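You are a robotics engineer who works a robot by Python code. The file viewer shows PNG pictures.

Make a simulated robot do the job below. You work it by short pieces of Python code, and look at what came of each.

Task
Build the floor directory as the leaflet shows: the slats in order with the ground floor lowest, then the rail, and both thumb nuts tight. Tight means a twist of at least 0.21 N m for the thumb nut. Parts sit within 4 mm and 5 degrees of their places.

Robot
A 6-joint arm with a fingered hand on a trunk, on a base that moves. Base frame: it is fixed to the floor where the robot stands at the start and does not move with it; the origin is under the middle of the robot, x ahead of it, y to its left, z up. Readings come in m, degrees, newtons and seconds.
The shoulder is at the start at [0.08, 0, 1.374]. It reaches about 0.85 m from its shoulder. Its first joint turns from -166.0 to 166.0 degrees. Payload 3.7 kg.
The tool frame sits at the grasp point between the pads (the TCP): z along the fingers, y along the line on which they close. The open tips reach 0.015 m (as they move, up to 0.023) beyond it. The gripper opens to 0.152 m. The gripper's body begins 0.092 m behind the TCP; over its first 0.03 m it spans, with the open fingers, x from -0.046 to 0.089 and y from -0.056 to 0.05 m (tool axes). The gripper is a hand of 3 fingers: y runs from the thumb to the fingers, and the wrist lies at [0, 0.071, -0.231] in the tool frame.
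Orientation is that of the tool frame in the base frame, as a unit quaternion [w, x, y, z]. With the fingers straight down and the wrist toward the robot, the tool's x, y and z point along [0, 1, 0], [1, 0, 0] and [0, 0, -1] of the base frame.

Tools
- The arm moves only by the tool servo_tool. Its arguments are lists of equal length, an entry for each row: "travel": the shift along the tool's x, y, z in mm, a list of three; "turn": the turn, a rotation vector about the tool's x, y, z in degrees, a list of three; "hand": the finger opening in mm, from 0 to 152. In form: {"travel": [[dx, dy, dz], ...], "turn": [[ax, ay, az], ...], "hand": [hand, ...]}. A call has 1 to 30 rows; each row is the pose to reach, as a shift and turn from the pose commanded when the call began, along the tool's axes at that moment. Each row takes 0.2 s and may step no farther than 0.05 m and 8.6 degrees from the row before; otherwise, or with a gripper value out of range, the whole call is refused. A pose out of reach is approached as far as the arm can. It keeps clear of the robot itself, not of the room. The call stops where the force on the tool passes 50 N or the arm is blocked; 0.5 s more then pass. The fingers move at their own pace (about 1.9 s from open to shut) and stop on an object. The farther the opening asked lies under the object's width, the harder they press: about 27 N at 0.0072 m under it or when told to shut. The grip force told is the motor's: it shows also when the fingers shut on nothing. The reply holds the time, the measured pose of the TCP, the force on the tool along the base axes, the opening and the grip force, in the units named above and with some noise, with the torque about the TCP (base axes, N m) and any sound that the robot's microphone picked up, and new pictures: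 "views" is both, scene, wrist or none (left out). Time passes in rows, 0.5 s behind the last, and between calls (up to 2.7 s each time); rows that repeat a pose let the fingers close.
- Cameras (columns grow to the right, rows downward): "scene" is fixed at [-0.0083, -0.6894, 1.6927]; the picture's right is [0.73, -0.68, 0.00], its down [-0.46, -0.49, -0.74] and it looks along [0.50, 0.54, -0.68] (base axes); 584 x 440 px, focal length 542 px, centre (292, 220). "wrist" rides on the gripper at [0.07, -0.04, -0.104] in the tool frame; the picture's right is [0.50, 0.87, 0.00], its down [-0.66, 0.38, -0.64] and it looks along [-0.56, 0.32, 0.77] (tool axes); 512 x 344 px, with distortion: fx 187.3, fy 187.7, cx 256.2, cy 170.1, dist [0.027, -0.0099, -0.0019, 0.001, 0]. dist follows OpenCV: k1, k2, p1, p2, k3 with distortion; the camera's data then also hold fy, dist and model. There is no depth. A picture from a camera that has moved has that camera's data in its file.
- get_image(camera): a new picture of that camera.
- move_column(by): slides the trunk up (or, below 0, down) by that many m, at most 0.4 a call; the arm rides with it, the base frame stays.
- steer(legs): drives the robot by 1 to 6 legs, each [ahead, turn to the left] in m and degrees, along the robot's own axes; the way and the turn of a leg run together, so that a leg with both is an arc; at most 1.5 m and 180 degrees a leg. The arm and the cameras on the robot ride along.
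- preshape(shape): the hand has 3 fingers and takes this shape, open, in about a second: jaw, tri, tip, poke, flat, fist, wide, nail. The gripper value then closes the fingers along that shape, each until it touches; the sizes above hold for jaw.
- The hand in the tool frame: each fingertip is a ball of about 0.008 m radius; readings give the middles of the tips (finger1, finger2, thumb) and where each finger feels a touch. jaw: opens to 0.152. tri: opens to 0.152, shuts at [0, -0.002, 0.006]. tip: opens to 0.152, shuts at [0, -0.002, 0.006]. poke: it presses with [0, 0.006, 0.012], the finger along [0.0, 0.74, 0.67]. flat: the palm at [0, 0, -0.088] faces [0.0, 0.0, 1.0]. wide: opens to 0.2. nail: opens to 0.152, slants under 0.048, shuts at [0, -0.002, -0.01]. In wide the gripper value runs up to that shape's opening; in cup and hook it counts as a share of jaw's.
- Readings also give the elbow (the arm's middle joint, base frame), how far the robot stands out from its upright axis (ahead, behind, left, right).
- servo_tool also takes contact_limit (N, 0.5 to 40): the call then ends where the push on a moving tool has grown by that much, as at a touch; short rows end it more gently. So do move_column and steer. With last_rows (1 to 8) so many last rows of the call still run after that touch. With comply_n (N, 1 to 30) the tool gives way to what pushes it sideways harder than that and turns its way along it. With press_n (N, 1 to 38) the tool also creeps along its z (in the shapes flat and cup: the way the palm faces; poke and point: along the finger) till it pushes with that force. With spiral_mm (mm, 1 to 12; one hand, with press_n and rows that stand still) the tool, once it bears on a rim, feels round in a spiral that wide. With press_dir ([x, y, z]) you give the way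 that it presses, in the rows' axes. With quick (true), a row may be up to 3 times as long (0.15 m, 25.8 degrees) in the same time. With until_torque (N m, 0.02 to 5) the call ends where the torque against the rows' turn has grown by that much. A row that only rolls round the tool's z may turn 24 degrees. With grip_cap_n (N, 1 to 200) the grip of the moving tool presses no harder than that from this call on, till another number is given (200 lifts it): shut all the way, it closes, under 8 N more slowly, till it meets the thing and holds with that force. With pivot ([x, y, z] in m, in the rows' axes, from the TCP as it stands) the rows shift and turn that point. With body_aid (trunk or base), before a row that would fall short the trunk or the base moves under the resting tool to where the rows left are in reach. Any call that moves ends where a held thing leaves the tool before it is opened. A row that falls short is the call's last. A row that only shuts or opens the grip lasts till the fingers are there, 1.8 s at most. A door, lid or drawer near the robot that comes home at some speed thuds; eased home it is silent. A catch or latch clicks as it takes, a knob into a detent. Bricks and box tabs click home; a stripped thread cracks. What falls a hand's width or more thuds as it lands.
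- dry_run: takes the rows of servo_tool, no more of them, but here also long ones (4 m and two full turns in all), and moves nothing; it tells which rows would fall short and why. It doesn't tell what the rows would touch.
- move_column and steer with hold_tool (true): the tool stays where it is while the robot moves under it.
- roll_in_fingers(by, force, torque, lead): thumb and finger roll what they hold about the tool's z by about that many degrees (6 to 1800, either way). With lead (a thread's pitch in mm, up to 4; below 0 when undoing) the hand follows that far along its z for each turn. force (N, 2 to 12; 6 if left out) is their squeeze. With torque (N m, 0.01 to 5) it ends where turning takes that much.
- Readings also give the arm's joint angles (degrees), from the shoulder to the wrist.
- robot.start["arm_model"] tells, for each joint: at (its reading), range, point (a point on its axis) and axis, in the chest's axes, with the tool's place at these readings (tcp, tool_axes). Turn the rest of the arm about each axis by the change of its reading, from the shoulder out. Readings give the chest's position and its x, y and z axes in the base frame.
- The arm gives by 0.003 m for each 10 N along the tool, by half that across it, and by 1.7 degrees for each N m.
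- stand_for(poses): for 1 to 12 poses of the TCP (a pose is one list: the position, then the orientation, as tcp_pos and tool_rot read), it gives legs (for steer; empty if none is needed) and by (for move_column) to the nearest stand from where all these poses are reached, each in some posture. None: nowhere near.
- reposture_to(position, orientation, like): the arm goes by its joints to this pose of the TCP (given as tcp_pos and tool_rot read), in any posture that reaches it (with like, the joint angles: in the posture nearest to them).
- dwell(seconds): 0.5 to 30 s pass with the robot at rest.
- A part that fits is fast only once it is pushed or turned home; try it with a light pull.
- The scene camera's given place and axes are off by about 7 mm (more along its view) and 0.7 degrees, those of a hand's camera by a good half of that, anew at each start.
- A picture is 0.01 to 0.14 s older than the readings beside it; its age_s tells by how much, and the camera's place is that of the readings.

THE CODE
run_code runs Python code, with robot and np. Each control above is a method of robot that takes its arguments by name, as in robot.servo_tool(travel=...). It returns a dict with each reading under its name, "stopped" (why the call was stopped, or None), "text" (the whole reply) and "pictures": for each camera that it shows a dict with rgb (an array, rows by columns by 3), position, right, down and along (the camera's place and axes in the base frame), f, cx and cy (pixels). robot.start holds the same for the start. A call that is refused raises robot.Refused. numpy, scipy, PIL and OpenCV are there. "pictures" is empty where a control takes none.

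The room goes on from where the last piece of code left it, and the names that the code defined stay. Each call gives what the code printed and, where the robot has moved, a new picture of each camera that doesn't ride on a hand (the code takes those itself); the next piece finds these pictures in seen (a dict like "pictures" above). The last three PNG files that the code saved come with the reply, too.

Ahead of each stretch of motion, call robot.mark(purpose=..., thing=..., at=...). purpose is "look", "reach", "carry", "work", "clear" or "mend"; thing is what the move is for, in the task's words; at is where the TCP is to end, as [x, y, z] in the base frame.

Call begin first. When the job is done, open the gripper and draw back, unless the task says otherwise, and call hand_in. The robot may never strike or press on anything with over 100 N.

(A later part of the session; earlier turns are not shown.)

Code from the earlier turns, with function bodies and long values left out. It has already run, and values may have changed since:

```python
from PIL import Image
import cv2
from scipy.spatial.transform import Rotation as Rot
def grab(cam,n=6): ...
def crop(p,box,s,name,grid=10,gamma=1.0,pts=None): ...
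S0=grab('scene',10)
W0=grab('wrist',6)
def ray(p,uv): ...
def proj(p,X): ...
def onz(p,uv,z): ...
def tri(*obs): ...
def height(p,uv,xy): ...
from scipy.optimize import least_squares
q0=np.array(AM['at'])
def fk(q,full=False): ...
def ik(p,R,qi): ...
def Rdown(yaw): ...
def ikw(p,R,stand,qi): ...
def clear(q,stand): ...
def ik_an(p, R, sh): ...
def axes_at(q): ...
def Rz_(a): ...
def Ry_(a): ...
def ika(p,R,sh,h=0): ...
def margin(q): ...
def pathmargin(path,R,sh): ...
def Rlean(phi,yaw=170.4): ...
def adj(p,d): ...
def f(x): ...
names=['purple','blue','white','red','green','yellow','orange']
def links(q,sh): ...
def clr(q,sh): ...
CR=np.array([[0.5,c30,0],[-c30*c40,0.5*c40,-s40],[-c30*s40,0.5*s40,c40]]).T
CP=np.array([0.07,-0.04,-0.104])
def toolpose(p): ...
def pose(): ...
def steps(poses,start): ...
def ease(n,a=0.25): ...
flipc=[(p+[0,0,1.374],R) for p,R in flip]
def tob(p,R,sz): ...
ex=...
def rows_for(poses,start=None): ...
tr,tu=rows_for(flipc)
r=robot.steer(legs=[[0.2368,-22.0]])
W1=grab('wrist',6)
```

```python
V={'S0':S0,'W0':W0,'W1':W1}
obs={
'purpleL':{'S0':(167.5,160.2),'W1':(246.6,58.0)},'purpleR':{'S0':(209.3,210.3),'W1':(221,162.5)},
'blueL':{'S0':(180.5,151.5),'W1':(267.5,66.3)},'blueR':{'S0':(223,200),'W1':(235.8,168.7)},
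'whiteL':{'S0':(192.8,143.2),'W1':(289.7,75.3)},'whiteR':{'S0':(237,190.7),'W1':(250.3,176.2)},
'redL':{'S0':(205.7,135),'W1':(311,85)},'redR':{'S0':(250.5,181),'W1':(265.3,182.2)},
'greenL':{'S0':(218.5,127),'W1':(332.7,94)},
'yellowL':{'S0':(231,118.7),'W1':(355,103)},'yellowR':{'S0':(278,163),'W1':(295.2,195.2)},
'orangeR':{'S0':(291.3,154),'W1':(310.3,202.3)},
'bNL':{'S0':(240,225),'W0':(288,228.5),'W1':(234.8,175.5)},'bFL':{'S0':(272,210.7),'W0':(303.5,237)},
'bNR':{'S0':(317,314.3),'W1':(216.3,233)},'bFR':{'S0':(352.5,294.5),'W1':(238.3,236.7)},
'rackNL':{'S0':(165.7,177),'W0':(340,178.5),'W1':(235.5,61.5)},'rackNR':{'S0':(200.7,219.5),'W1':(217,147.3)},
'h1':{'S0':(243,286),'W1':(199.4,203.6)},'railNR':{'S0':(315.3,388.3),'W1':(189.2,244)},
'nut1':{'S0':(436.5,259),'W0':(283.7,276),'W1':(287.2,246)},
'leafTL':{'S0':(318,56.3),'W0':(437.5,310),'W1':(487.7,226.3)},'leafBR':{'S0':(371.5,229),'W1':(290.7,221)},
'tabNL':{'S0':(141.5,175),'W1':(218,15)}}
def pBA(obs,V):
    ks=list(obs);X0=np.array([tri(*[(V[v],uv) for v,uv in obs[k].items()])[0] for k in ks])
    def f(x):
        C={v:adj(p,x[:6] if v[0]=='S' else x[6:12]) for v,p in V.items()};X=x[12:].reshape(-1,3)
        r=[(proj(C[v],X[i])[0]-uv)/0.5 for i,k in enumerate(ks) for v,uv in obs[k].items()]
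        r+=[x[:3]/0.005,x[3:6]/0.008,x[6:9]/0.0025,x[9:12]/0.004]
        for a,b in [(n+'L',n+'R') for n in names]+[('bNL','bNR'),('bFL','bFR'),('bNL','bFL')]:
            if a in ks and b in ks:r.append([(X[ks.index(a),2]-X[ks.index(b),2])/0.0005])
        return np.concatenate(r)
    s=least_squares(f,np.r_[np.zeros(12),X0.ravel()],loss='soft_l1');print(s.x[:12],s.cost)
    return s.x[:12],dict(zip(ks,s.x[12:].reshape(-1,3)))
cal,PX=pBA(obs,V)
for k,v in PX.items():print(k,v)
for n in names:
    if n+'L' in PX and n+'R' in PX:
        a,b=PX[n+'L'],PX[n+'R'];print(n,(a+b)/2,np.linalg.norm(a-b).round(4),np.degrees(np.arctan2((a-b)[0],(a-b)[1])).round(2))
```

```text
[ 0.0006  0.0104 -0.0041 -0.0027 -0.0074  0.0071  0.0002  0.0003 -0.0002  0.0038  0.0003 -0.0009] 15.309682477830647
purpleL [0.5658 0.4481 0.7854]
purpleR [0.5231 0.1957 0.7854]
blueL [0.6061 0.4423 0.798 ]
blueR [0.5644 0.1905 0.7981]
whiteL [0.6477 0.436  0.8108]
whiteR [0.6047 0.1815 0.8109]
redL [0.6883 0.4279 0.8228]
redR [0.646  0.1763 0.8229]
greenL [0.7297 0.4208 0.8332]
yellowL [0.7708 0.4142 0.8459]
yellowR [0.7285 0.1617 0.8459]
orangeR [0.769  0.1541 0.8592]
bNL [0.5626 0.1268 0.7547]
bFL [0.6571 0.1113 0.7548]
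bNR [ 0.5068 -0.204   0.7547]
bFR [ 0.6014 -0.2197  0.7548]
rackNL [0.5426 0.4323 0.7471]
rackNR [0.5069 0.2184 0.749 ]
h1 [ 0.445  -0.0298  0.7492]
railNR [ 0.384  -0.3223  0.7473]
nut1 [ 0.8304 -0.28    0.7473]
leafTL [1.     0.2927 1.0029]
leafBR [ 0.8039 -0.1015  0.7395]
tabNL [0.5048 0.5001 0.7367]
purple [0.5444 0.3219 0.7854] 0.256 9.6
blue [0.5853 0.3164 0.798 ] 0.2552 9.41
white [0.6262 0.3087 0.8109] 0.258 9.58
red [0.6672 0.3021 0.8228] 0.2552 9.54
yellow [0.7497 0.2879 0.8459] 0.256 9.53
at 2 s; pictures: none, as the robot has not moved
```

```python
YAW=9.55
U=np.array([np.sin(np.radians(YAW)),np.cos(np.radians(YAW)),0]);N=np.array([U[1],-U[0],0]);Z=np.array([0,0,1.])
RB=Rdown(180-YAW)
ch=np.array([0.2306,-0.0441,1.374]);HD=-22.1;Rs=Rz_(np.radians(HD));SH=ch+0.08*Rs[:,0]
pre=np.array([0.7085,0.295,0.95])-0.0047*N
qg=ika(pre,RB,SH,HD)[0]
st=pose()
flip=[fk(q0+(qg-q0)*s) for s in ease(30,0.1)]
flip=[(Rs@p+ch,Rs@R) for p,R in flip];flip[-1]=(pre,RB)
print(steps(flip,st),qg)
tr,tu=rows_for(flip,st)
hand=np.interp(np.arange(30),[0,3,24],[152,152,33]).tolist()
try:
    r=robot.servo_tool(travel=tr,turn=tu,hand=hand);print(r['text'])
    W2=grab('wrist',6);print(toolpose(W2),pre)
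    crop(W2,(0,0,512,344),3,'a.png',grid=20)
except robot.Refused as e: print('refused',e)
```

```text
(np.float64(0.02147700569165115), np.float64(8.02909938341426)) [ -71.3023   39.5773    0.       68.3437  -33.4508  -85.3125 -125.3022]
clock: 8.8
tcp_pos: [0.7013, 0.2956, 0.9511]
tool_rot: [-0.002, -0.646, 0.763, -0.002]
ft_force: [-0.3, 0.2, -0.6]
moment: [-0.02, -0.02, 0.04]
gripper_width: 0.0323
finger_force: 0.2
shape: jaw
fingertips: [[0.0213, 0.012, 0.0058], [-0.0207, 0.012, 0.0059], [0.0, -0.0247, 0.0059]]
joint angles: [-71.4, 39.8, 0.0, 68.0, -33.6, -85.5, -125.3]
elbow: [0.4635, 0.1125, 1.1313]
joints allow a turn about the tool's z of: [60.0, -40.0]
trunk travel left (down, up): [-0.734, 0.106]
robot x, y, heading: [0.2288, -0.0421, -22.1]
stands out: [0.387, 0.268, 0.55, 0.304]
chest position: [0.2299, -0.0441, 1.3736]
chest axes: [[0.9264, -0.3766, -0.0001], [0.3766, 0.9264, -0.0001], [0.0001, 0.0001, 1.0]]
(array([0.7039, 0.2944, 0.9493]), array([[-0.1652, -0.9863, -0.0023],
       [-0.9863,  0.1652, -0.0036],
       [ 0.0039,  0.0016, -1.    ]])) [0.7039 0.2958 0.95  ]
at 9 s; pictures: scene, a.png
```

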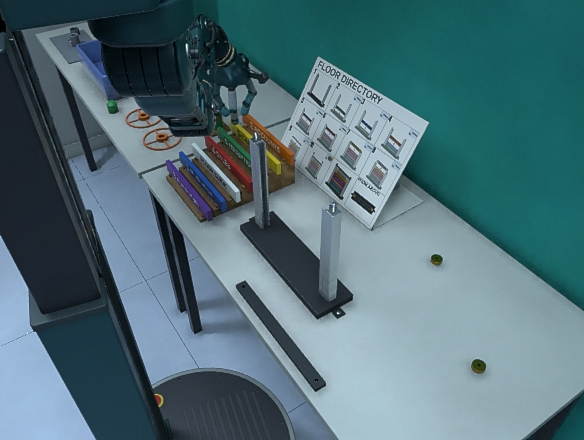

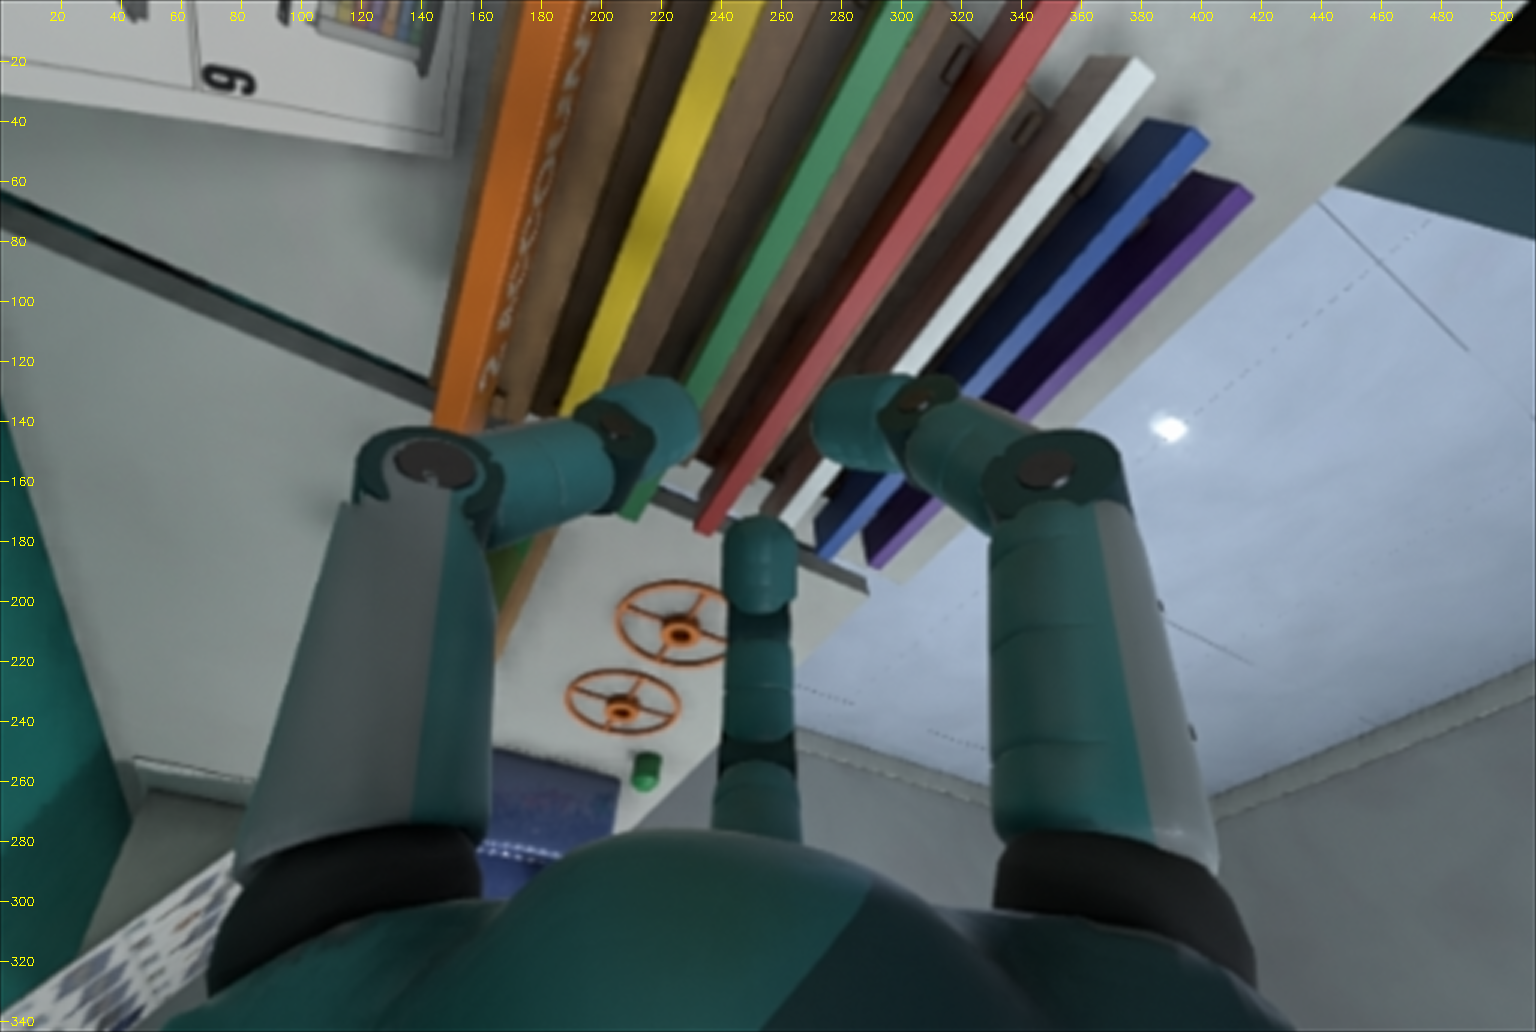

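```python
TC=dict(W2);TC['position']=CP;TC['right'],TC['down'],TC['along']=CR.T
def onx(p,uv,x):
    o,d=ray(p,uv);return o+d*(x-o[0])/d[0]
for n,uv,x in[('dip',(204,143),0.008),('pip',(145,154),0.0095),('tip',(221,138),0),('outer dip',(191,134),0),('outer pip',(119,155),0),('outer',(160,143),0),('end',(222,125),0),('inner',(234,143),0)]:print(n,onx(TC,uv,x))
print(proj(TC,[[0.0213, 0.012, 0.0058], [-0.0207, 0.012, 0.0059], [0.0, -0.0247, 0.0059]]))
S2=grab('scene',6)
crop(S2,(170,10,300,150),8,'a.png',gamma=0.6)
crop(W2,(130,0,430,200),5,'b.png',gamma=0.7,grid=20)
```

```text
dip [ 0.008  -0.0374 -0.0153]
pip [ 0.0095 -0.0569 -0.0416]
tip [ 0.     -0.0278  0.0101]
outer dip [ 0.     -0.0461 -0.0008]
outer pip [ 0.     -0.0672 -0.0381]
outer [ 0.     -0.0571 -0.0203]
end [ 0.     -0.0297  0.0277]
inner [ 0.     -0.018   0.0115]
[[286.5537 143.1002]
 [255.809  181.8091]
 [224.3531 143.1585]]
at 9 s; pictures: a.png, b.png
```

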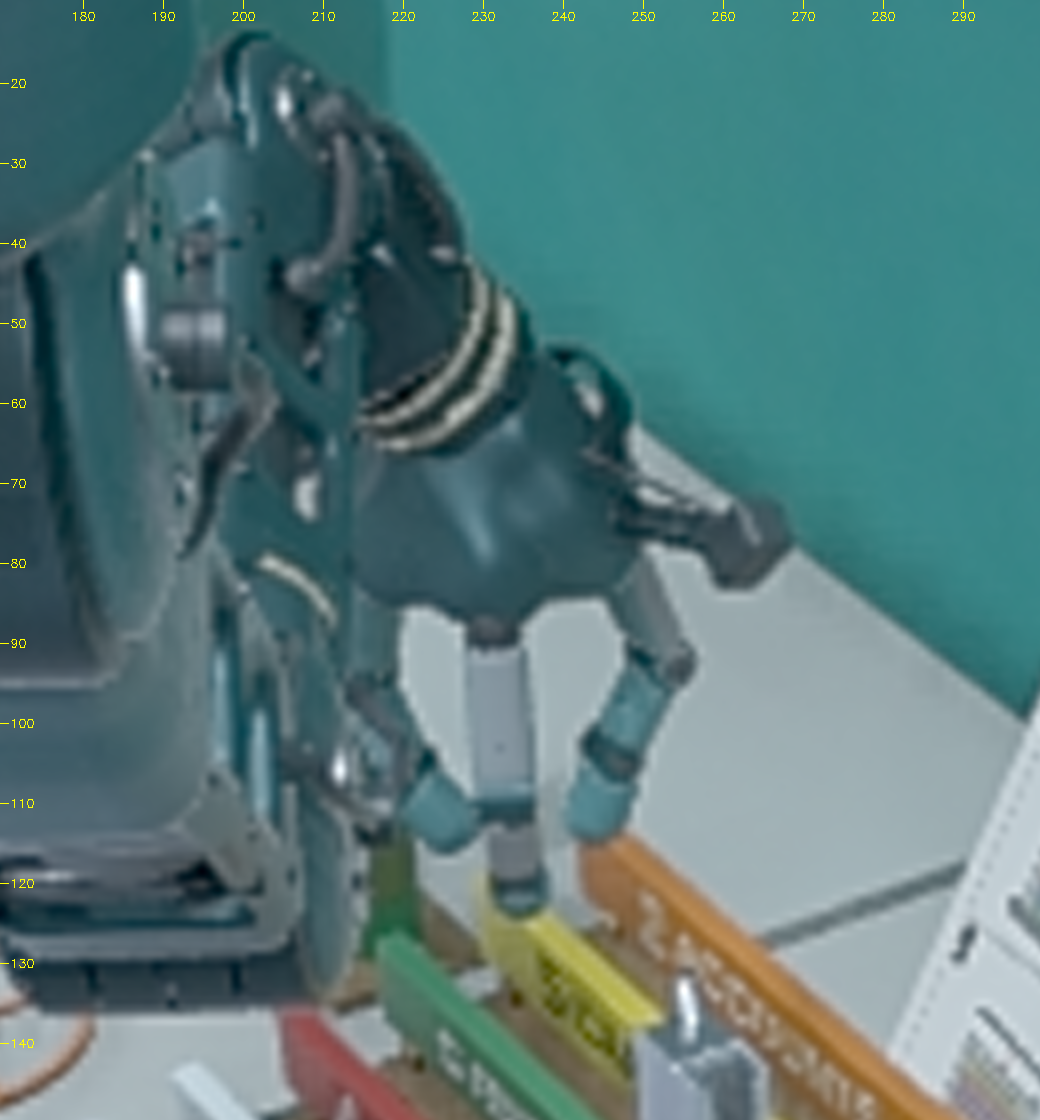

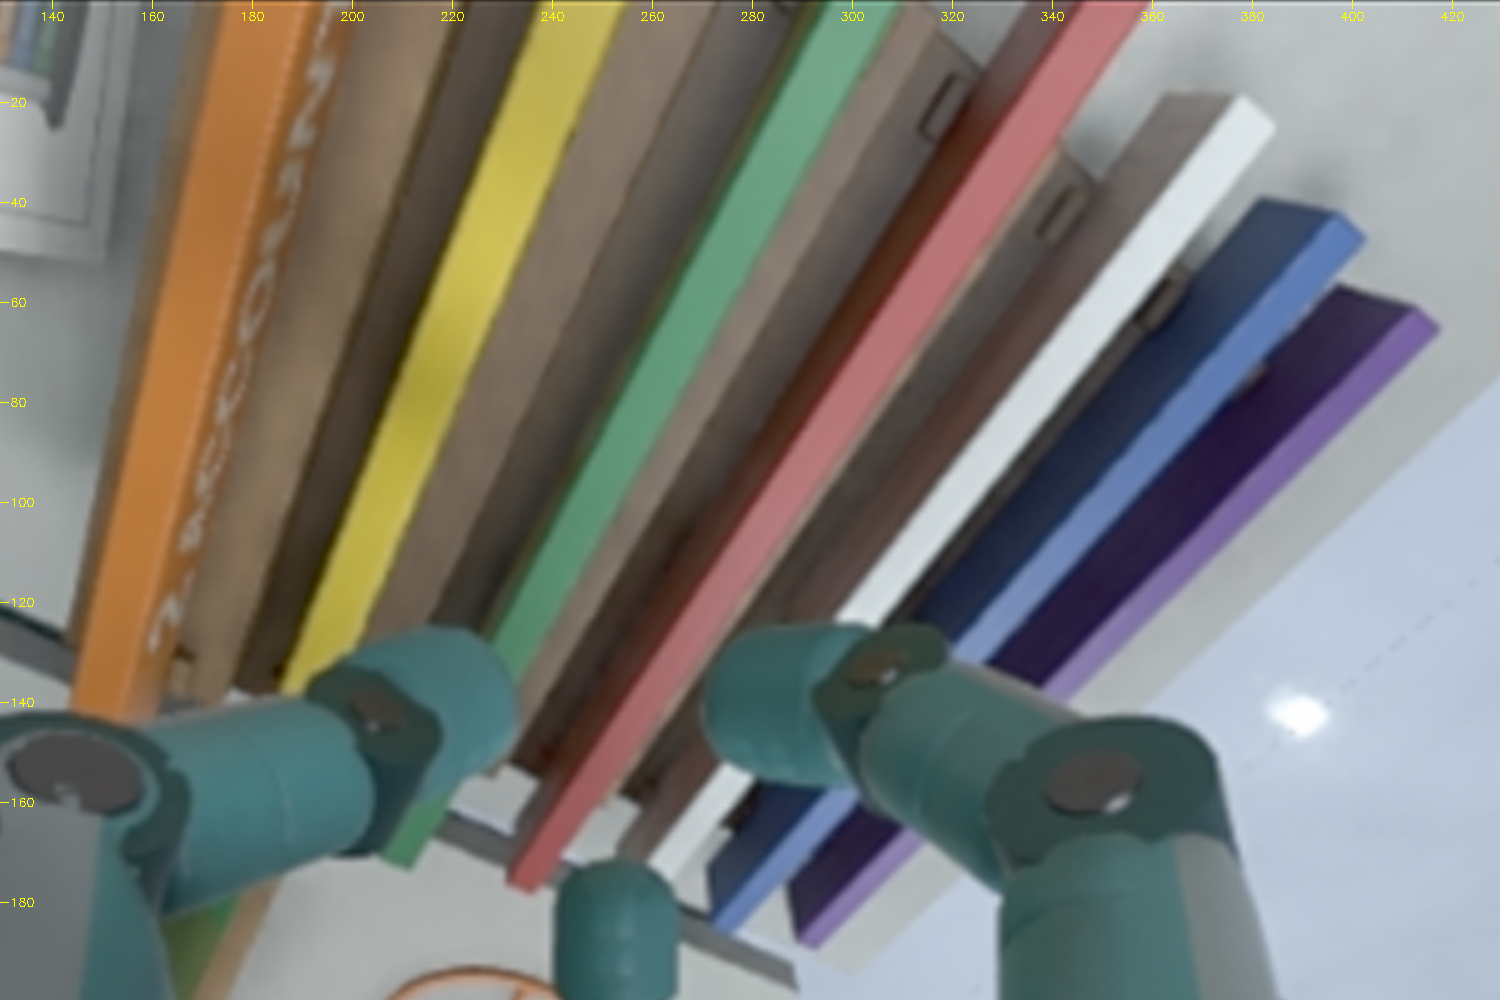

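```python
print('open: dip',onx(TC,(113,104),0.008),'pip',onx(TC,(96.5,149.5),0.0095))
from scipy.ndimage import map_coordinates,gaussian_filter
def edge_pts(p,pc,A,B,step=3.0,rng=2.5,mask=None,thr=4.0,trim=2.0):
    # p: picture, pc: corrected camera; returns measured edge pixels
    n=200;X=np.linspace(A,B,n);uv=proj(pc,X)
    dep=(X-pc['position'])@pc['along']
    H,W=p['rgb'].shape[:2]
    ok=(dep>0.02)&(uv[:,0]>4)&(uv[:,0]<W-5)&(uv[:,1]>4)&(uv[:,1]<H-5)
    if ok.sum()<3:return np.zeros((0,2))
    uv=uv[ok];s=np.r_[0,np.cumsum(np.linalg.norm(np.diff(uv,axis=0),axis=1))]
    if s[-1]<2*trim+0.2: ss=np.array([s[-1]/2])
    else: ss=np.linspace(trim,s[-1]-trim,max(2,int((s[-1]-2*trim)/step)+1))
    out=[];ts=np.arange(-rng-0.5,rng+0.51,0.125)
    for t in ss:
        c=np.array([np.interp(t,s,uv[:,0]),np.interp(t,s,uv[:,1])])
        d=np.array([np.interp(t+0.5,s,uv[:,k])-np.interp(t-0.5,s,uv[:,k]) for k in(0,1)]);d/=np.linalg.norm(d)+1e-9;nn=np.array([-d[1],d[0]])
        if mask is not None and mask[int(round(c[1])),int(round(c[0]))]:continue
        prof=0
        for o in(-0.8,0,0.8):
            q=c+o*d+ts[:,None]*nn
            prof=prof+np.stack([map_coordinates(p['coef'][k],[q[:,1],q[:,0]],order=3,prefilter=False,mode='nearest') for k in range(3)],1)/3
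        g=np.linalg.norm(prof[8:]-prof[:-8],axis=1);tt=ts[4:-4]
        loc=[i for i in range(1,len(g)-1) if g[i]>=g[i-1] and g[i]>g[i+1] and g[i]>thr]
        if not loc:continue
        i=max(loc,key=lambda i:g[i]*np.exp(-0.5*(tt[i]/(0.7*rng))**2))
        dl=0.5*(g[i-1]-g[i+1])/(g[i-1]-2*g[i]+g[i+1]-1e-9)
        out.append(c+(tt[i]+dl*0.125)*nn)
    return np.array(out).reshape(-1,2)
from scipy.ndimage import spline_filter
def prep(p):
    p['coef']=[spline_filter(gaussian_filter(p['rgb'][...,k].astype(float),0.4)) for k in range(3)];return p
def norm_xy(p,uv):
    uv=np.asarray(uv,float).reshape(-1,2)
    if 'dist' in p:
        K=np.array([[p['f'],0,p['cx']],[0,p['fy'],p['cy']],[0,0,1.]])
        return cv2.undistortPointsIter(uv[:,None],K,np.array(p['dist'],float),None,None,(3,30,1e-9))[:,0]
    return (uv-[p['cx'],p['cy']])/p['f']
def line_res(pc,A,B,xy):
    Rc=np.stack([pc['right'],pc['down'],pc['along']]);l=np.cross(Rc@(A-pc['position']),Rc@(B-pc['position']))
    return (xy@l[:2]+l[2])/np.hypot(l[0],l[1])*pc['f']
def handmask(r,extra=0.004):
    # r: radius of the fingertips from the tool axis
    f=(r-0.0247)/(0.0843-0.0247);m=np.zeros((344,512),np.uint8);C=adj(TC,CAL[6:12])
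    dip=np.array([0.037,-0.0153])*(1-f)+f*np.array([0.086,-0.018]);pip=np.array([0.0565,-0.042])*(1-f)+f*np.array([0.074,-0.049])
    chain=np.array([[r,0.006],dip,pip,[0.04,-0.092]])
    for az in(30,150,-90):
        e=np.array([np.cos(np.radians(az)),np.sin(np.radians(az))])
        for k in range(3):
            for c in np.linspace(chain[k],chain[k+1],15):
                X=np.r_[c[0]*e,c[1]];d=(X-C['position'])@C['along'];u=proj(C,X)[0]
                rad=(0.0085+0.001*k+extra)*187/d*np.sqrt(1+(np.linalg.norm(u-[256,170])/187)**2*0.5)
                cv2.circle(m,(int(u[0]),int(u[1])),int(rad),1,-1)
    cv2.fillPoly(m,[np.array([[50,344],[70,285],[120,268],[165,272],[250,272],[330,272],[370,268],[420,295],[435,344]])],1)
    return m>0
CAL=np.zeros(12);CAL[:6]=cal[:6];CAL[6]=0.002
M152=handmask(0.0843,0.003);M32=handmask(0.0245,0.003)
a=np.concatenate([W1['rgb']*(1-0.5*M152[...,None])+60*M152[...,None]*[1,0,0],W2['rgb']*(1-0.5*M32[...,None])+60*M32[...,None]*[1,0,0]],1)
Image.fromarray(a.clip(0,255).astype(np.uint8)).resize((1536,516)).save('a.png')
crop(W2,(190,115,320,215),10,'b.png',gamma=0.7)
```

```text
open: dip [ 0.008  -0.0809 -0.017 ] pip [ 0.0095 -0.07   -0.0483]
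at 9 s; pictures: a.png, b.png
```

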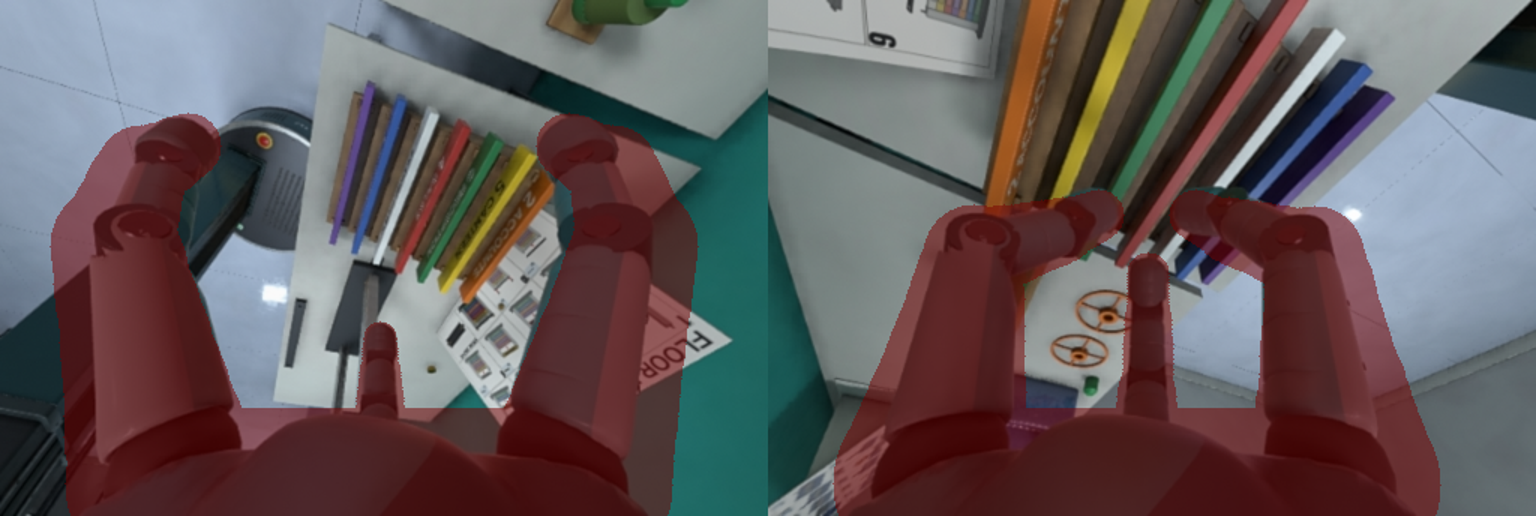

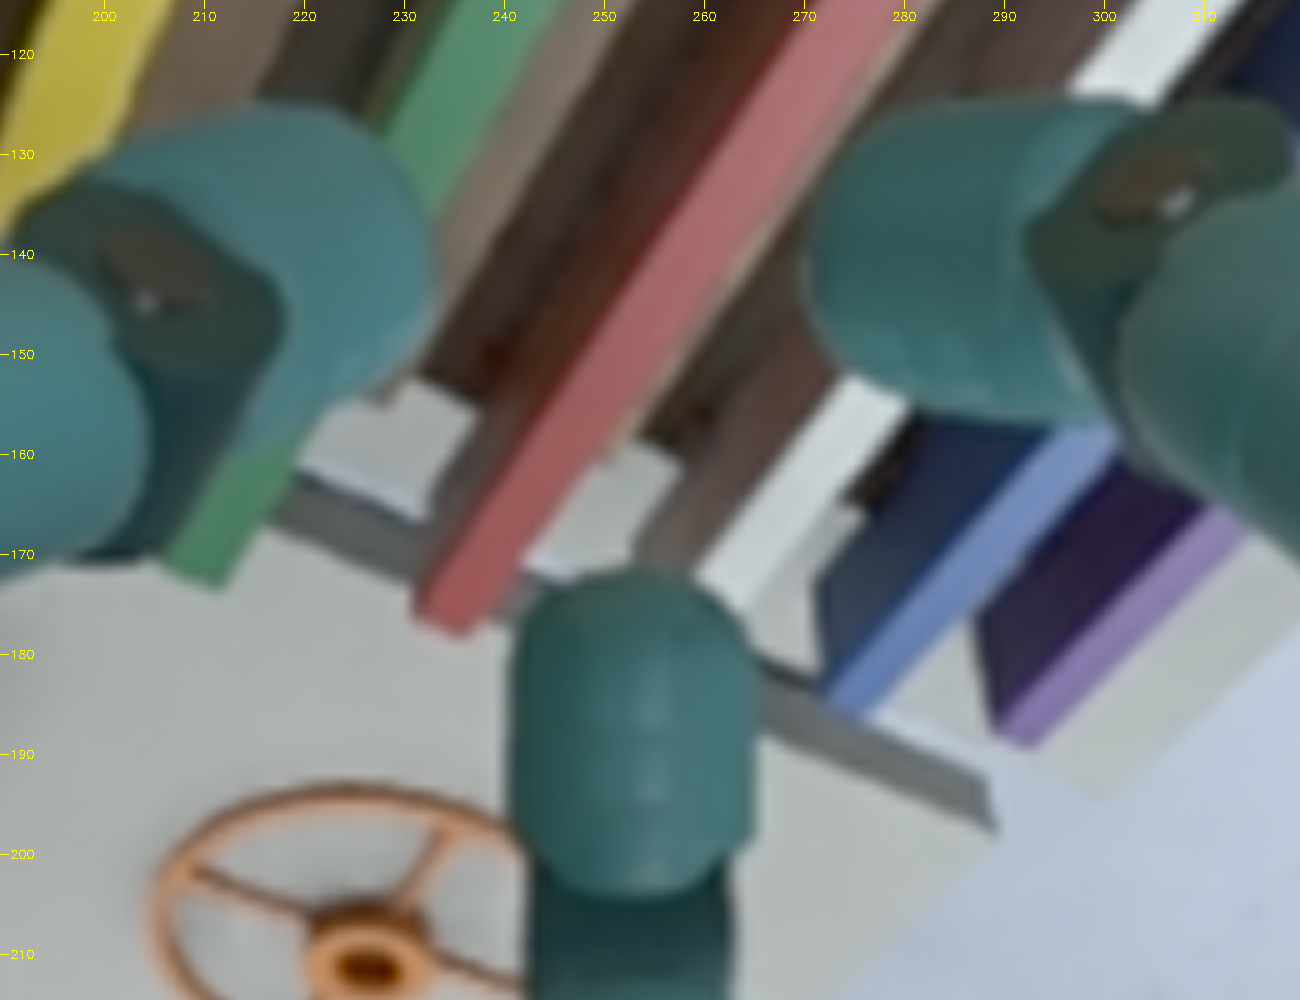

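```python
import itertools
def axes(yaw):
    u=np.array([np.sin(np.radians(yaw)),np.cos(np.radians(yaw)),0]);return np.stack([np.array([u[1],-u[0],0]),u,Z],1)  # n,u,z
G=dict(L=0.256,T=0.011,H=0.034,fx=0.582,fy=-0.0465,fyaw=9.55,bz=0.7548,bl=0.336,bw=0.096,bt=0.012,pin=0.120,pout=0.153,pw=0.022,pz=1.003,
       rx=0.421,ry=-0.170,ryaw=9.55,rz=0.749,rl=0.312,rw=0.024,rt=0.008,hs=0.143)
for i,n in enumerate(names):
    G[n+'x']=0.5444+0.04105*i;G[n+'y']=0.3225-0.0069*i;G[n+'z']=0.7855+0.0122*i;G[n+'a']=9.55
def boxes(G,present=None):
    B={}
    for n in (names if present is None else present):
        B[n]=(np.array([G[n+'x'],G[n+'y'],G[n+'z']-G['H']/2]),axes(G[n+'a']),np.array([G['T'],G['L'],G['H']])/2)
    A=axes(G['fyaw']);c=np.array([G['fx'],G['fy'],0])
    B['base']=(c+Z*(G['bz']-G['bt']/2),A,np.array([G['bw'],G['bl'],G['bt']])/2)
    for nm,s in(('postL',1),('postR',-1)):
        B[nm]=(c+s*A[:,1]*(G['pin']+G['pout'])/2+Z*(G['bz']+G['pz'])/2,A,np.array([G['pw'],G['pout']-G['pin'],G['pz']-G['bz']])/2)
    B['rail']=(np.array([G['rx'],G['ry'],G['rz']-G['rt']/2]),axes(G['ryaw']),np.array([G['rw'],G['rl'],G['rt']])/2)
    return B
EDG=[(ax,s1,s2) for ax in range(3) for s1 in(-1,1) for s2 in(-1,1)]
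def edge(b,e):
    c,A,h=b;ax,s1,s2=e;o=[k for k in range(3) if k!=ax];m=c+A[:,o[0]]*h[o[0]]*s1+A[:,o[1]]*h[o[1]]*s2
    return m-A[:,ax]*h[ax],m+A[:,ax]*h[ax]
def faces_vis(b,e,pos):
    c,A,h=b;ax,s1,s2=e;o=[k for k in range(3) if k!=ax];l=A.T@(pos-c)
    return [(l[k]*s>h[k]) for k,s in zip(o,(s1,s2))]
def hit(b,pos,X,grow=0.0):
    c,A,h=b;o=A.T@(pos-c);d=(X-pos)@A;d=np.where(abs(d)<1e-9,1e-9,d);h=h+grow
    t1=(-h-o)/d;t2=(h-o)/d;tn=np.minimum(t1,t2).max(1);tf=np.maximum(t1,t2).min(1)
    return (tn<tf)&(tn<0.999)&(tf>0)
def closest_on(pc,A,B,uv):
    out=[]
    xy=norm_xy(pc,uv);D=pc['along']+xy[:,:1]*pc['right']+xy[:,1:]*pc['down'];e=B-A;w=A-pc['position']
    a=e@e;b=D@e;c=(D*D).sum(1);t=(b*(D@w)-c*(e@w))/(a*c-b*b);return A+t[:,None]*e
def cam(v,CAL): return adj(V[v],CAL[:6] if v[0]=='S' else CAL[6:12])
MASK={}; USE={}
def collect(v,B,pc,which,rng,skip=lambda n,e:False):
    out=[]
    for n in which:
        b=B[n]
        for e in EDG:
            fv=faces_vis(b,e,pc['position'])
            if not any(fv) or skip(n,e):continue
            A_,B_=edge(b,e)
            # leave out edges with a parallel neighbour nearer than 2.5 px when they are inner edges
            m=(A_+B_)/2;xy=norm_xy(pc,proj(pc,m));near=9
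            for e2 in EDG:
                if e2!=e and e2[0]==e[0] and any(faces_vis(b,e2,pc['position'])):
                    near=min(near,abs(line_res(pc,*edge(b,e2),xy)[0]))
            if near<2.6:continue
            uv=edge_pts(V[v],pc,A_,B_,rng=min(rng,near*0.5),mask=MASK.get(v),step=3.0 if np.linalg.norm(A_-B_)>0.05 else 1.5,trim=1.5)
            if not len(uv):continue
            X=closest_on(pc,A_,B_,uv);ok=np.ones(len(uv),bool)
            for n2,b2 in B.items():
                if n2!=n: ok&=~hit(b2,pc['position'],X,0.002 if (X[:,2]>b2[0][2]+b2[2][2]+0.003).any()==False and n2!='base' else -0.0003)
            if ok.sum():out.append((v,n,e,uv[ok],norm_xy(pc,uv[ok])))
    return out
TIPS=[]  # (tool point, u, v, su, sv)
def fit(G,CAL,free,E,pts=(),freecal=range(12),prior=None,verbose=True,bx=None):
    bx=bx or boxes
    freecal=list(freecal);x0=np.r_[[G[k] for k in free],CAL[freecal]];vs=set(e[0] for e in E)|set(p[0] for p in pts)
    sc=np.array([0.1 if k.endswith(('a','yaw')) else 0.001 for k in free]+[0.001]*len(freecal))
    def un(x):
        g=dict(G);g.update(zip(free,x[:len(free)]));c=CAL.copy();c[freecal]=x[len(free):];return g,c
    def f(x,parts=False):
        g,c=un(x);B=bx(g);C={v:cam(v,c) for v in vs}
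        r=[line_res(C[v],*edge(B[n],e),xy)/0.3*min(1,np.sqrt(8/len(xy))) for v,n,e,uv,xy in E]
        if parts:return r
        for v,fn,uv,sg in pts:r.append((proj(C[v],fn(g))[0]-uv)/sg)
        T=adj(TC,c[6:12])
        for fn in TIPS:r.append(np.atleast_1d(fn(T)))
        r+=[c[:3]/0.006,c[3:6]/0.008,c[6:9]/0.003,c[9:12]/0.005,(x[:len(free)]-x0[:len(free)])/sc[:len(free)]/20]
        if prior:r.append(prior(g))
        return np.concatenate(r)
    s=least_squares(f,x0,x_scale=sc,loss='soft_l1',f_scale=0.7,max_nfev=25)
    g,c=un(s.x);sd=np.sqrt(np.diag(np.linalg.pinv(s.jac.T@s.jac)))
    if verbose:
        print('cal',c,'cost',round(s.cost,1));print({k:(round(float(g[k]),4),round(float(d),4)) for k,d in zip(free,sd)})
        print('cal sd',sd[len(free):])
        for v in sorted(vs):
            rr=[line_res(cam(v,c),*edge(bx(g)[n],e),xy) for vv,n,e,uv,xy in E if vv==v]
            if rr:rr=np.concatenate(rr);print(v,len(rr),'med',np.median(abs(rr)).round(2),end='; ')
        print()
    return g,c
def overlay(v,B,CAL,box,s,name,E=None,gamma=0.8,which=None):
    pc=cam(v,CAL);b=crop(V[v],box,s,name,grid=20 if s<7 else 10,gamma=gamma)
    T=lambda uv:((uv-box[:2]+0.5)*s-0.5)
    for n,bb in B.items():
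        if which and n not in which:continue
        for e in EDG:
            if any(faces_vis(bb,e,pc['position'])):
                X=np.linspace(*edge(bb,e),12)
                if ((X-pc['position'])@pc['along']).min()<0.02:continue
                cv2.polylines(b,[(T(proj(pc,X))*16).clip(-1e6,1e6).astype(np.int32)],False,(0,255,255),1,cv2.LINE_AA,4)
    for vv,n,e,uv,xy in (E or []):
        if vv==v:
            for q in T(uv):cv2.circle(b,(int(round(q[0])),int(round(q[1]))),2,(255,0,255),-1)
    Image.fromarray(b).save(name)
t33=np.array([[0.0213,0.012,0.0058],[-0.0207,0.012,0.0059],[0.0,-0.0247,0.0059]]);t152=np.array([[0.0726,0.0424,0.0058],[-0.0732,0.0422,0.0062],[0.0005,-0.0846,0.006]])
def tipres(T):
    a=proj(T,t33);b=proj(T,t152)
    return np.array([((a[0,0]+a[2,0])/2-251.65)/0.5,(a[1,0]-252.8)/0.5,(a[1,1]-182.1)/0.8,((a[0,1]+a[2,1])/2-141.5)/1.2,((b[0,0]+b[2,0])/2-251.75)/0.7,(b[1,0]-253.3)/0.5,(b[1,1]-222.5)/0.8,(b[0,1]-b[2,1]-0.3)/0.8])
TIPS=[tipres];print(tipres(TC))
V['W2']=W2
for v in V:prep(V[v])
dil=lambda m,k:cv2.dilate(m.astype(np.uint8),np.ones((k,k),np.uint8))>0
MASK={'W0':dil(M152,5),'W1':dil(M152,5),'W2':dil(M32,7)}
# start from the hand-picked points
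obs['purpleL']['W2']=(290.7,188.8);obs['purpleR']['W2']=(415.3,62.7);obs['blueR']['W2']=(400,44.5);obs['whiteR']['W2']=(381.3,21.5);obs['redL']['W2']=(233.5,177.5);obs['greenL']['W2']=(208.5,172.5);obs['blueL']['W2']=(273,185.5)
def slatend(n,s):return lambda g:np.array([g[n+'x'],g[n+'y'],g[n+'z']])+s*axes(g[n+'a'])[:,1]*g['L']/2
pts=[(v,slatend(k[:-1],1 if k[-1]=='L' else -1),np.array(uv),0.6) for k in obs if k[:-1] in names for v,uv in obs[k].items()]
def bc(sn,su):return lambda g:np.array([g['fx'],g['fy'],g['bz']])+axes(g['fyaw'])@[sn*g['bw']/2,su*g['bl']/2,0]
for k,(a,b) in{'bNL':(-1,1),'bFL':(1,1),'bNR':(-1,-1),'bFR':(1,-1)}.items():pts+=[(v,bc(a,b),np.array(uv),0.6) for v,uv in obs[k].items()]
sl=[n+k for n in names for k in'xyza']
def prior(g):
    return np.r_[[(g[n+'a']-g['fyaw'])/0.3 for n in names],np.diff([g[n+'z'] for n in names],2)/0.0002,np.diff([g[n+'x'] for n in names],2)/0.001,np.diff([g[n+'y'] for n in names],2)/0.002]
G,CAL=fit(G,CAL,sl+['L','fx','fy','fyaw','bz','bl','bw'],[],pts,prior=prior)
overlay('W2',boxes(G),CAL,np.array((130,0,430,200)),5,'a.png');overlay('S0',boxes(G),CAL,np.array((155,100,365,400)),4,'b.png');overlay('W1',boxes(G),CAL,np.array((180,40,380,260)),5,'c.png')
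```

```text
[ 7.6068  6.018  -0.3637  1.3578  5.3932  5.0197  3.06    1.9192]
cal [ 0.0008  0.0052 -0.0105 -0.0052 -0.0055  0.0082  0.0024  0.0011 -0.0012  0.001   0.0003  0.0019] cost 12.4
{'purplex': (0.5469, 0.001), 'purpley': (0.3219, 0.0006), 'purplez': (0.7877, 0.0023), 'purplea': (9.6813, 0.2746), 'bluex': (0.5879, 0.0008), 'bluey': (0.3155, 0.0005), 'bluez': (0.7998, 0.0022), 'bluea': (9.6921, 0.2929), 'whitex': (0.6289, 0.0006), 'whitey': (0.3085, 0.0005), 'whitez': (0.8118, 0.0021), 'whitea': (9.6649, 0.2836), 'redx': (0.6699, 0.0006), 'redy': (0.3009, 0.0007), 'redz': (0.8239, 0.0021), 'reda': (9.6334, 0.3069), 'greenx': (0.7109, 0.0007), 'greeny': (0.2935, 0.0009), 'greenz': (0.8359, 0.0022), 'greena': (9.6078, 0.3402), 'yellowx': (0.7521, 0.001), 'yellowy': (0.2866, 0.0012), 'yellowz': (0.848, 0.0023), 'yellowa': (9.6349, 0.334), 'orangex': (0.7934, 0.0017), 'orangey': (0.2794, 0.0022), 'orangez': (0.86, 0.0024), 'orangea': (9.6438, 0.3676), 'L': (0.2559, 0.0019), 'fx': (0.5838, 0.0019), 'fy': (-0.0482, 0.0026), 'fyaw': (9.6543, 0.2377), 'bz': (0.757, 0.0031), 'bl': (0.3365, 0.003), 'bw': (0.0961, 0.0017)}
cal sd [0.0054 0.008  0.0119 0.0058 0.0041 0.0057 0.0005 0.001  0.0021 0.0031 0.0024 0.0031]
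at 9 s; pictures: a.png, b.png, c.png
```

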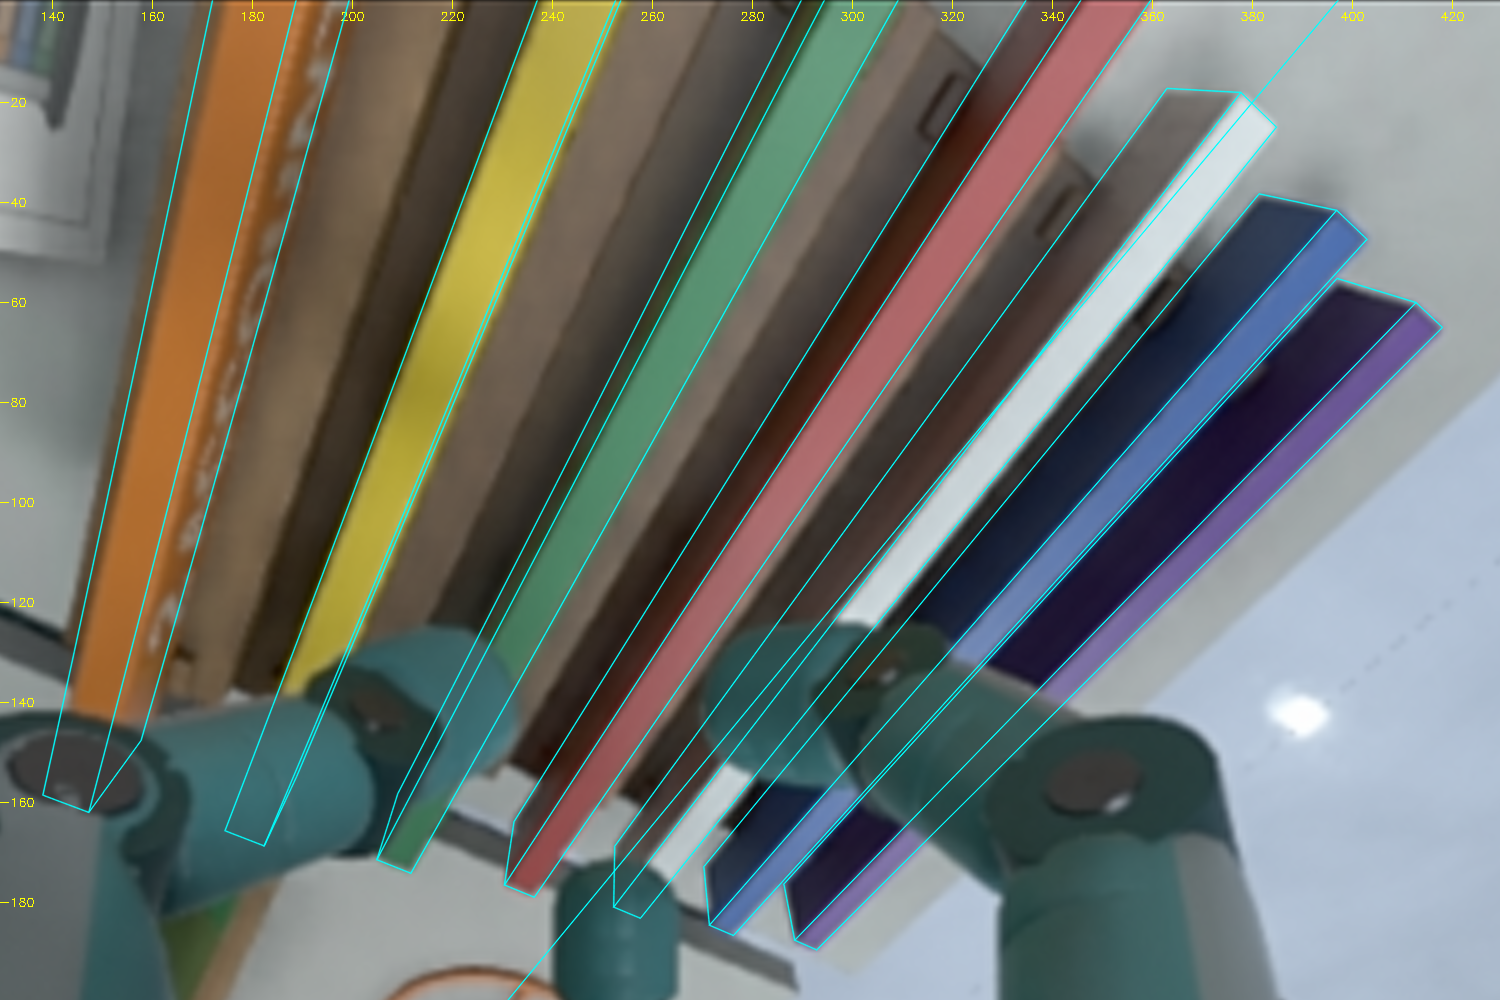

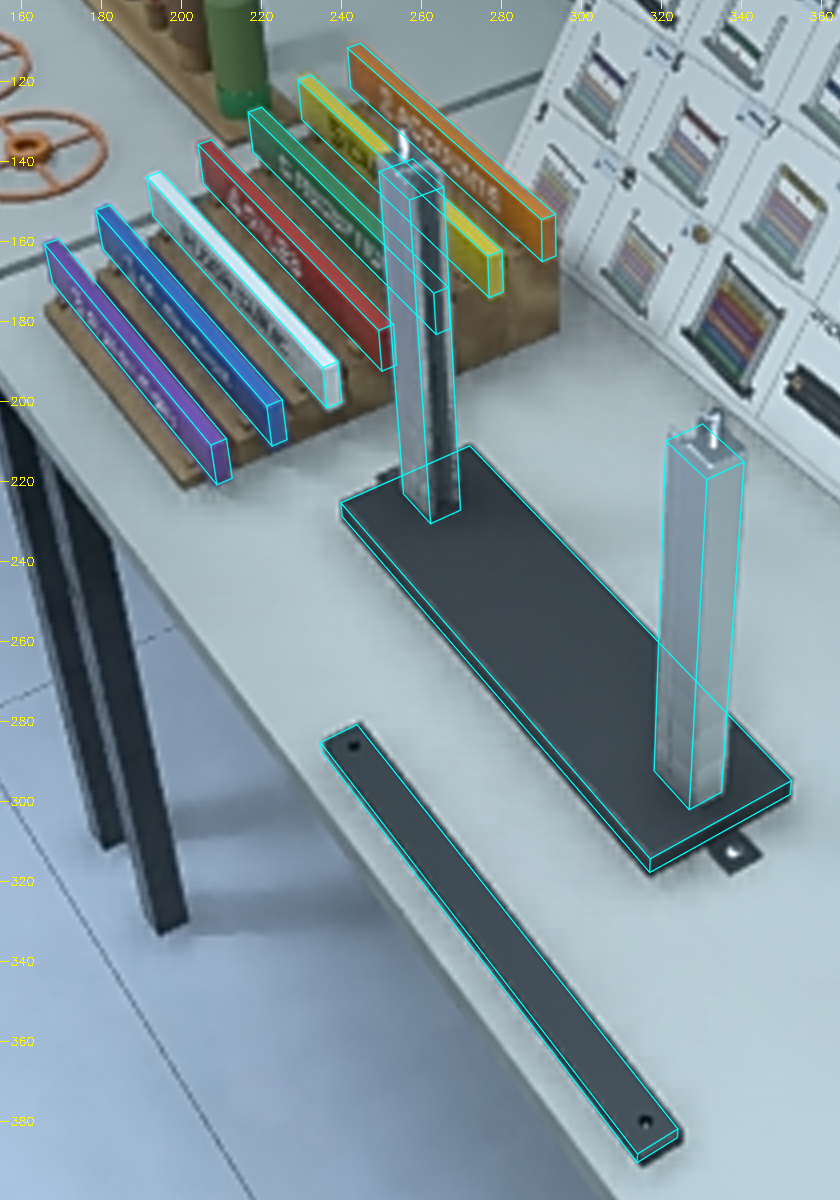

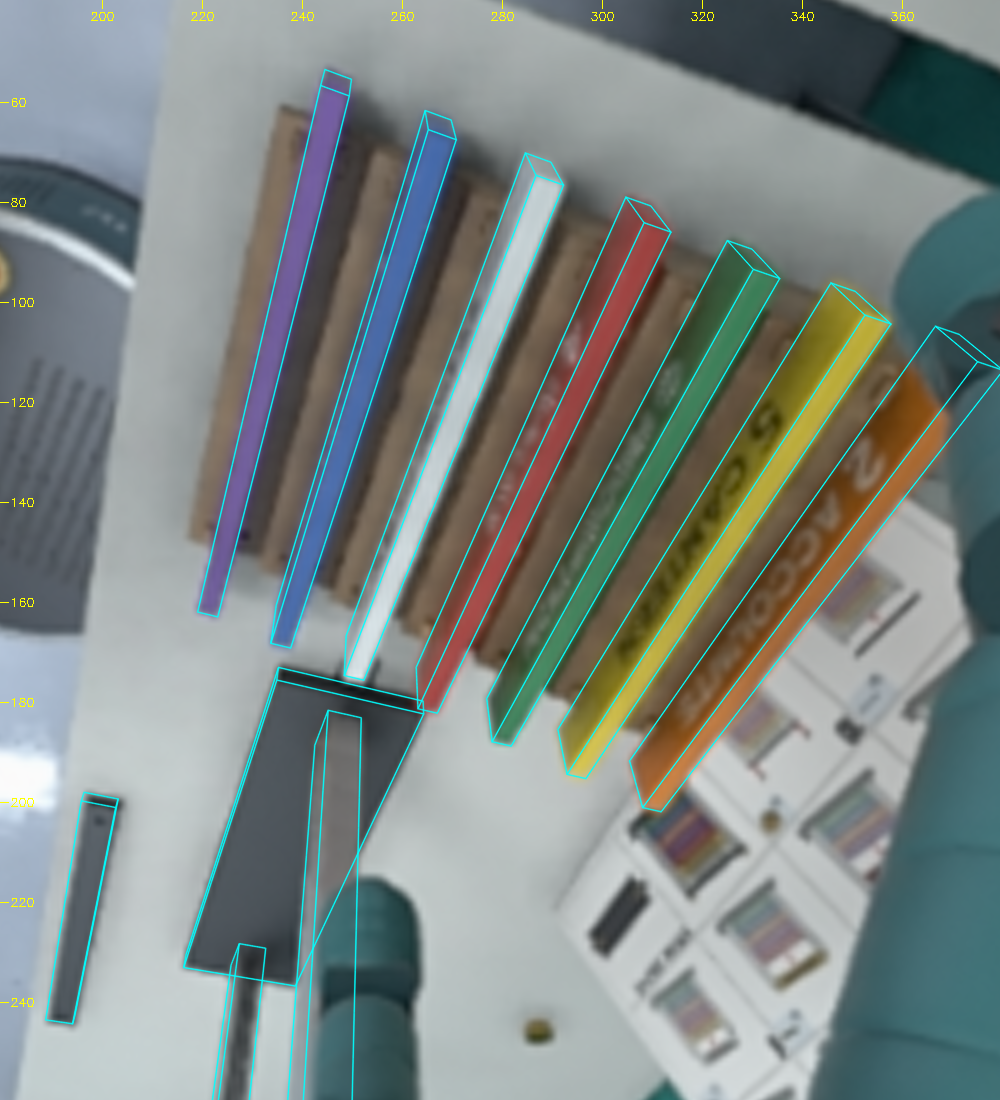

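```python
G['pz']=1.009;G['ry']-=0.001;G['rx']+=0.001
def skipf(n,e):
    if n.startswith('post'):return e[0]!=2
    if n in names and e[0]==1 and e[2]==-1:return True   # lower long edges lie in shade
    return False
for it in range(2):
    B=boxes(G);E=[]
    for v in('S0','W1','W2'):
        E+=collect(v,B,cam(v,CAL),names+(['base','rail','postL','postR'] if v!='W2' else []),1.6,skipf)
    G,CAL=fit(G,CAL,sl+['L','T','H','fx','fy','fyaw','bz','bl','bw','bt','pin','pout','pw','rx','ry','ryaw','rz','rl','rw','rt'],E,[(a,b,c,1.0) for a,b,c,d in pts],prior=lambda g:np.r_[prior(g),(g['bz']-g['bt']-g['rz']+g['rt'])/0.0005],verbose=it==1)
overlay('W2',boxes(G),CAL,np.array((130,0,430,200)),5,'a.png',E);overlay('S0',boxes(G),CAL,np.array((155,100,365,400)),4,'b.png',E)
```

```text
cal [ 0.0006  0.0004 -0.0119 -0.0093 -0.0052  0.008   0.0028  0.0012 -0.0029  0.0017 -0.0015 -0.0005] cost 278.6
{'purplex': (0.5458, 0.0004), 'purpley': (0.3222, 0.0003), 'purplez': (0.7865, 0.0016), 'purplea': (9.6585, 0.1673), 'bluex': (0.587, 0.0003), 'bluey': (0.3152, 0.0002), 'bluez': (0.7986, 0.0016), 'bluea': (9.6286, 0.1651), 'whitex': (0.6285, 0.0002), 'whitey': (0.3082, 0.0002), 'whitez': (0.8106, 0.0016), 'whitea': (9.7117, 0.1643), 'redx': (0.6697, 0.0002), 'redy': (0.3011, 0.0003), 'redz': (0.8225, 0.0016), 'reda': (9.6822, 0.16), 'greenx': (0.7111, 0.0002), 'greeny': (0.294, 0.0004), 'greenz': (0.8345, 0.0016), 'greena': (9.6207, 0.1727), 'yellowx': (0.7525, 0.0004), 'yellowy': (0.2869, 0.0005), 'yellowz': (0.8463, 0.0016), 'yellowa': (9.6659, 0.1701), 'orangex': (0.7941, 0.0006), 'orangey': (0.2792, 0.0007), 'orangez': (0.8582, 0.0017), 'orangea': (9.1973, 0.1744), 'L': (0.2581, 0.0009), 'T': (0.0112, 0.0001), 'H': (0.0345, 0.0005), 'fx': (0.5836, 0.0011), 'fy': (-0.0489, 0.0013),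 'fyaw': (9.7163, 0.1616), 'bz': (0.7578, 0.0017), 'bl': (0.338, 0.0011), 'bw': (0.0982, 0.0004), 'bt': (0.0165, 0.0005), 'pin': (0.1204, 0.0005), 'pout': (0.1553, 0.0006), 'pw': (0.0216, 0.0003), 'rx': (0.4222, 0.0016), 'ry': (-0.1723, 0.0019), 'ryaw': (9.6649, 0.1958), 'rz': (0.7506, 0.0021), 'rl': (0.3148, 0.0016), 'rw': (0.0248, 0.0006), 'rt': (0.0093, 0.0012)}
cal sd [0.0033 0.0029 0.0048 0.002  0.0021 0.0021 0.0004 0.001  0.0015 0.0014 0.0016 0.0024]
S0 750 med 0.13; W1 630 med 0.18; W2 637 med 0.17;
at 9 s; pictures: a.png, b.png
```

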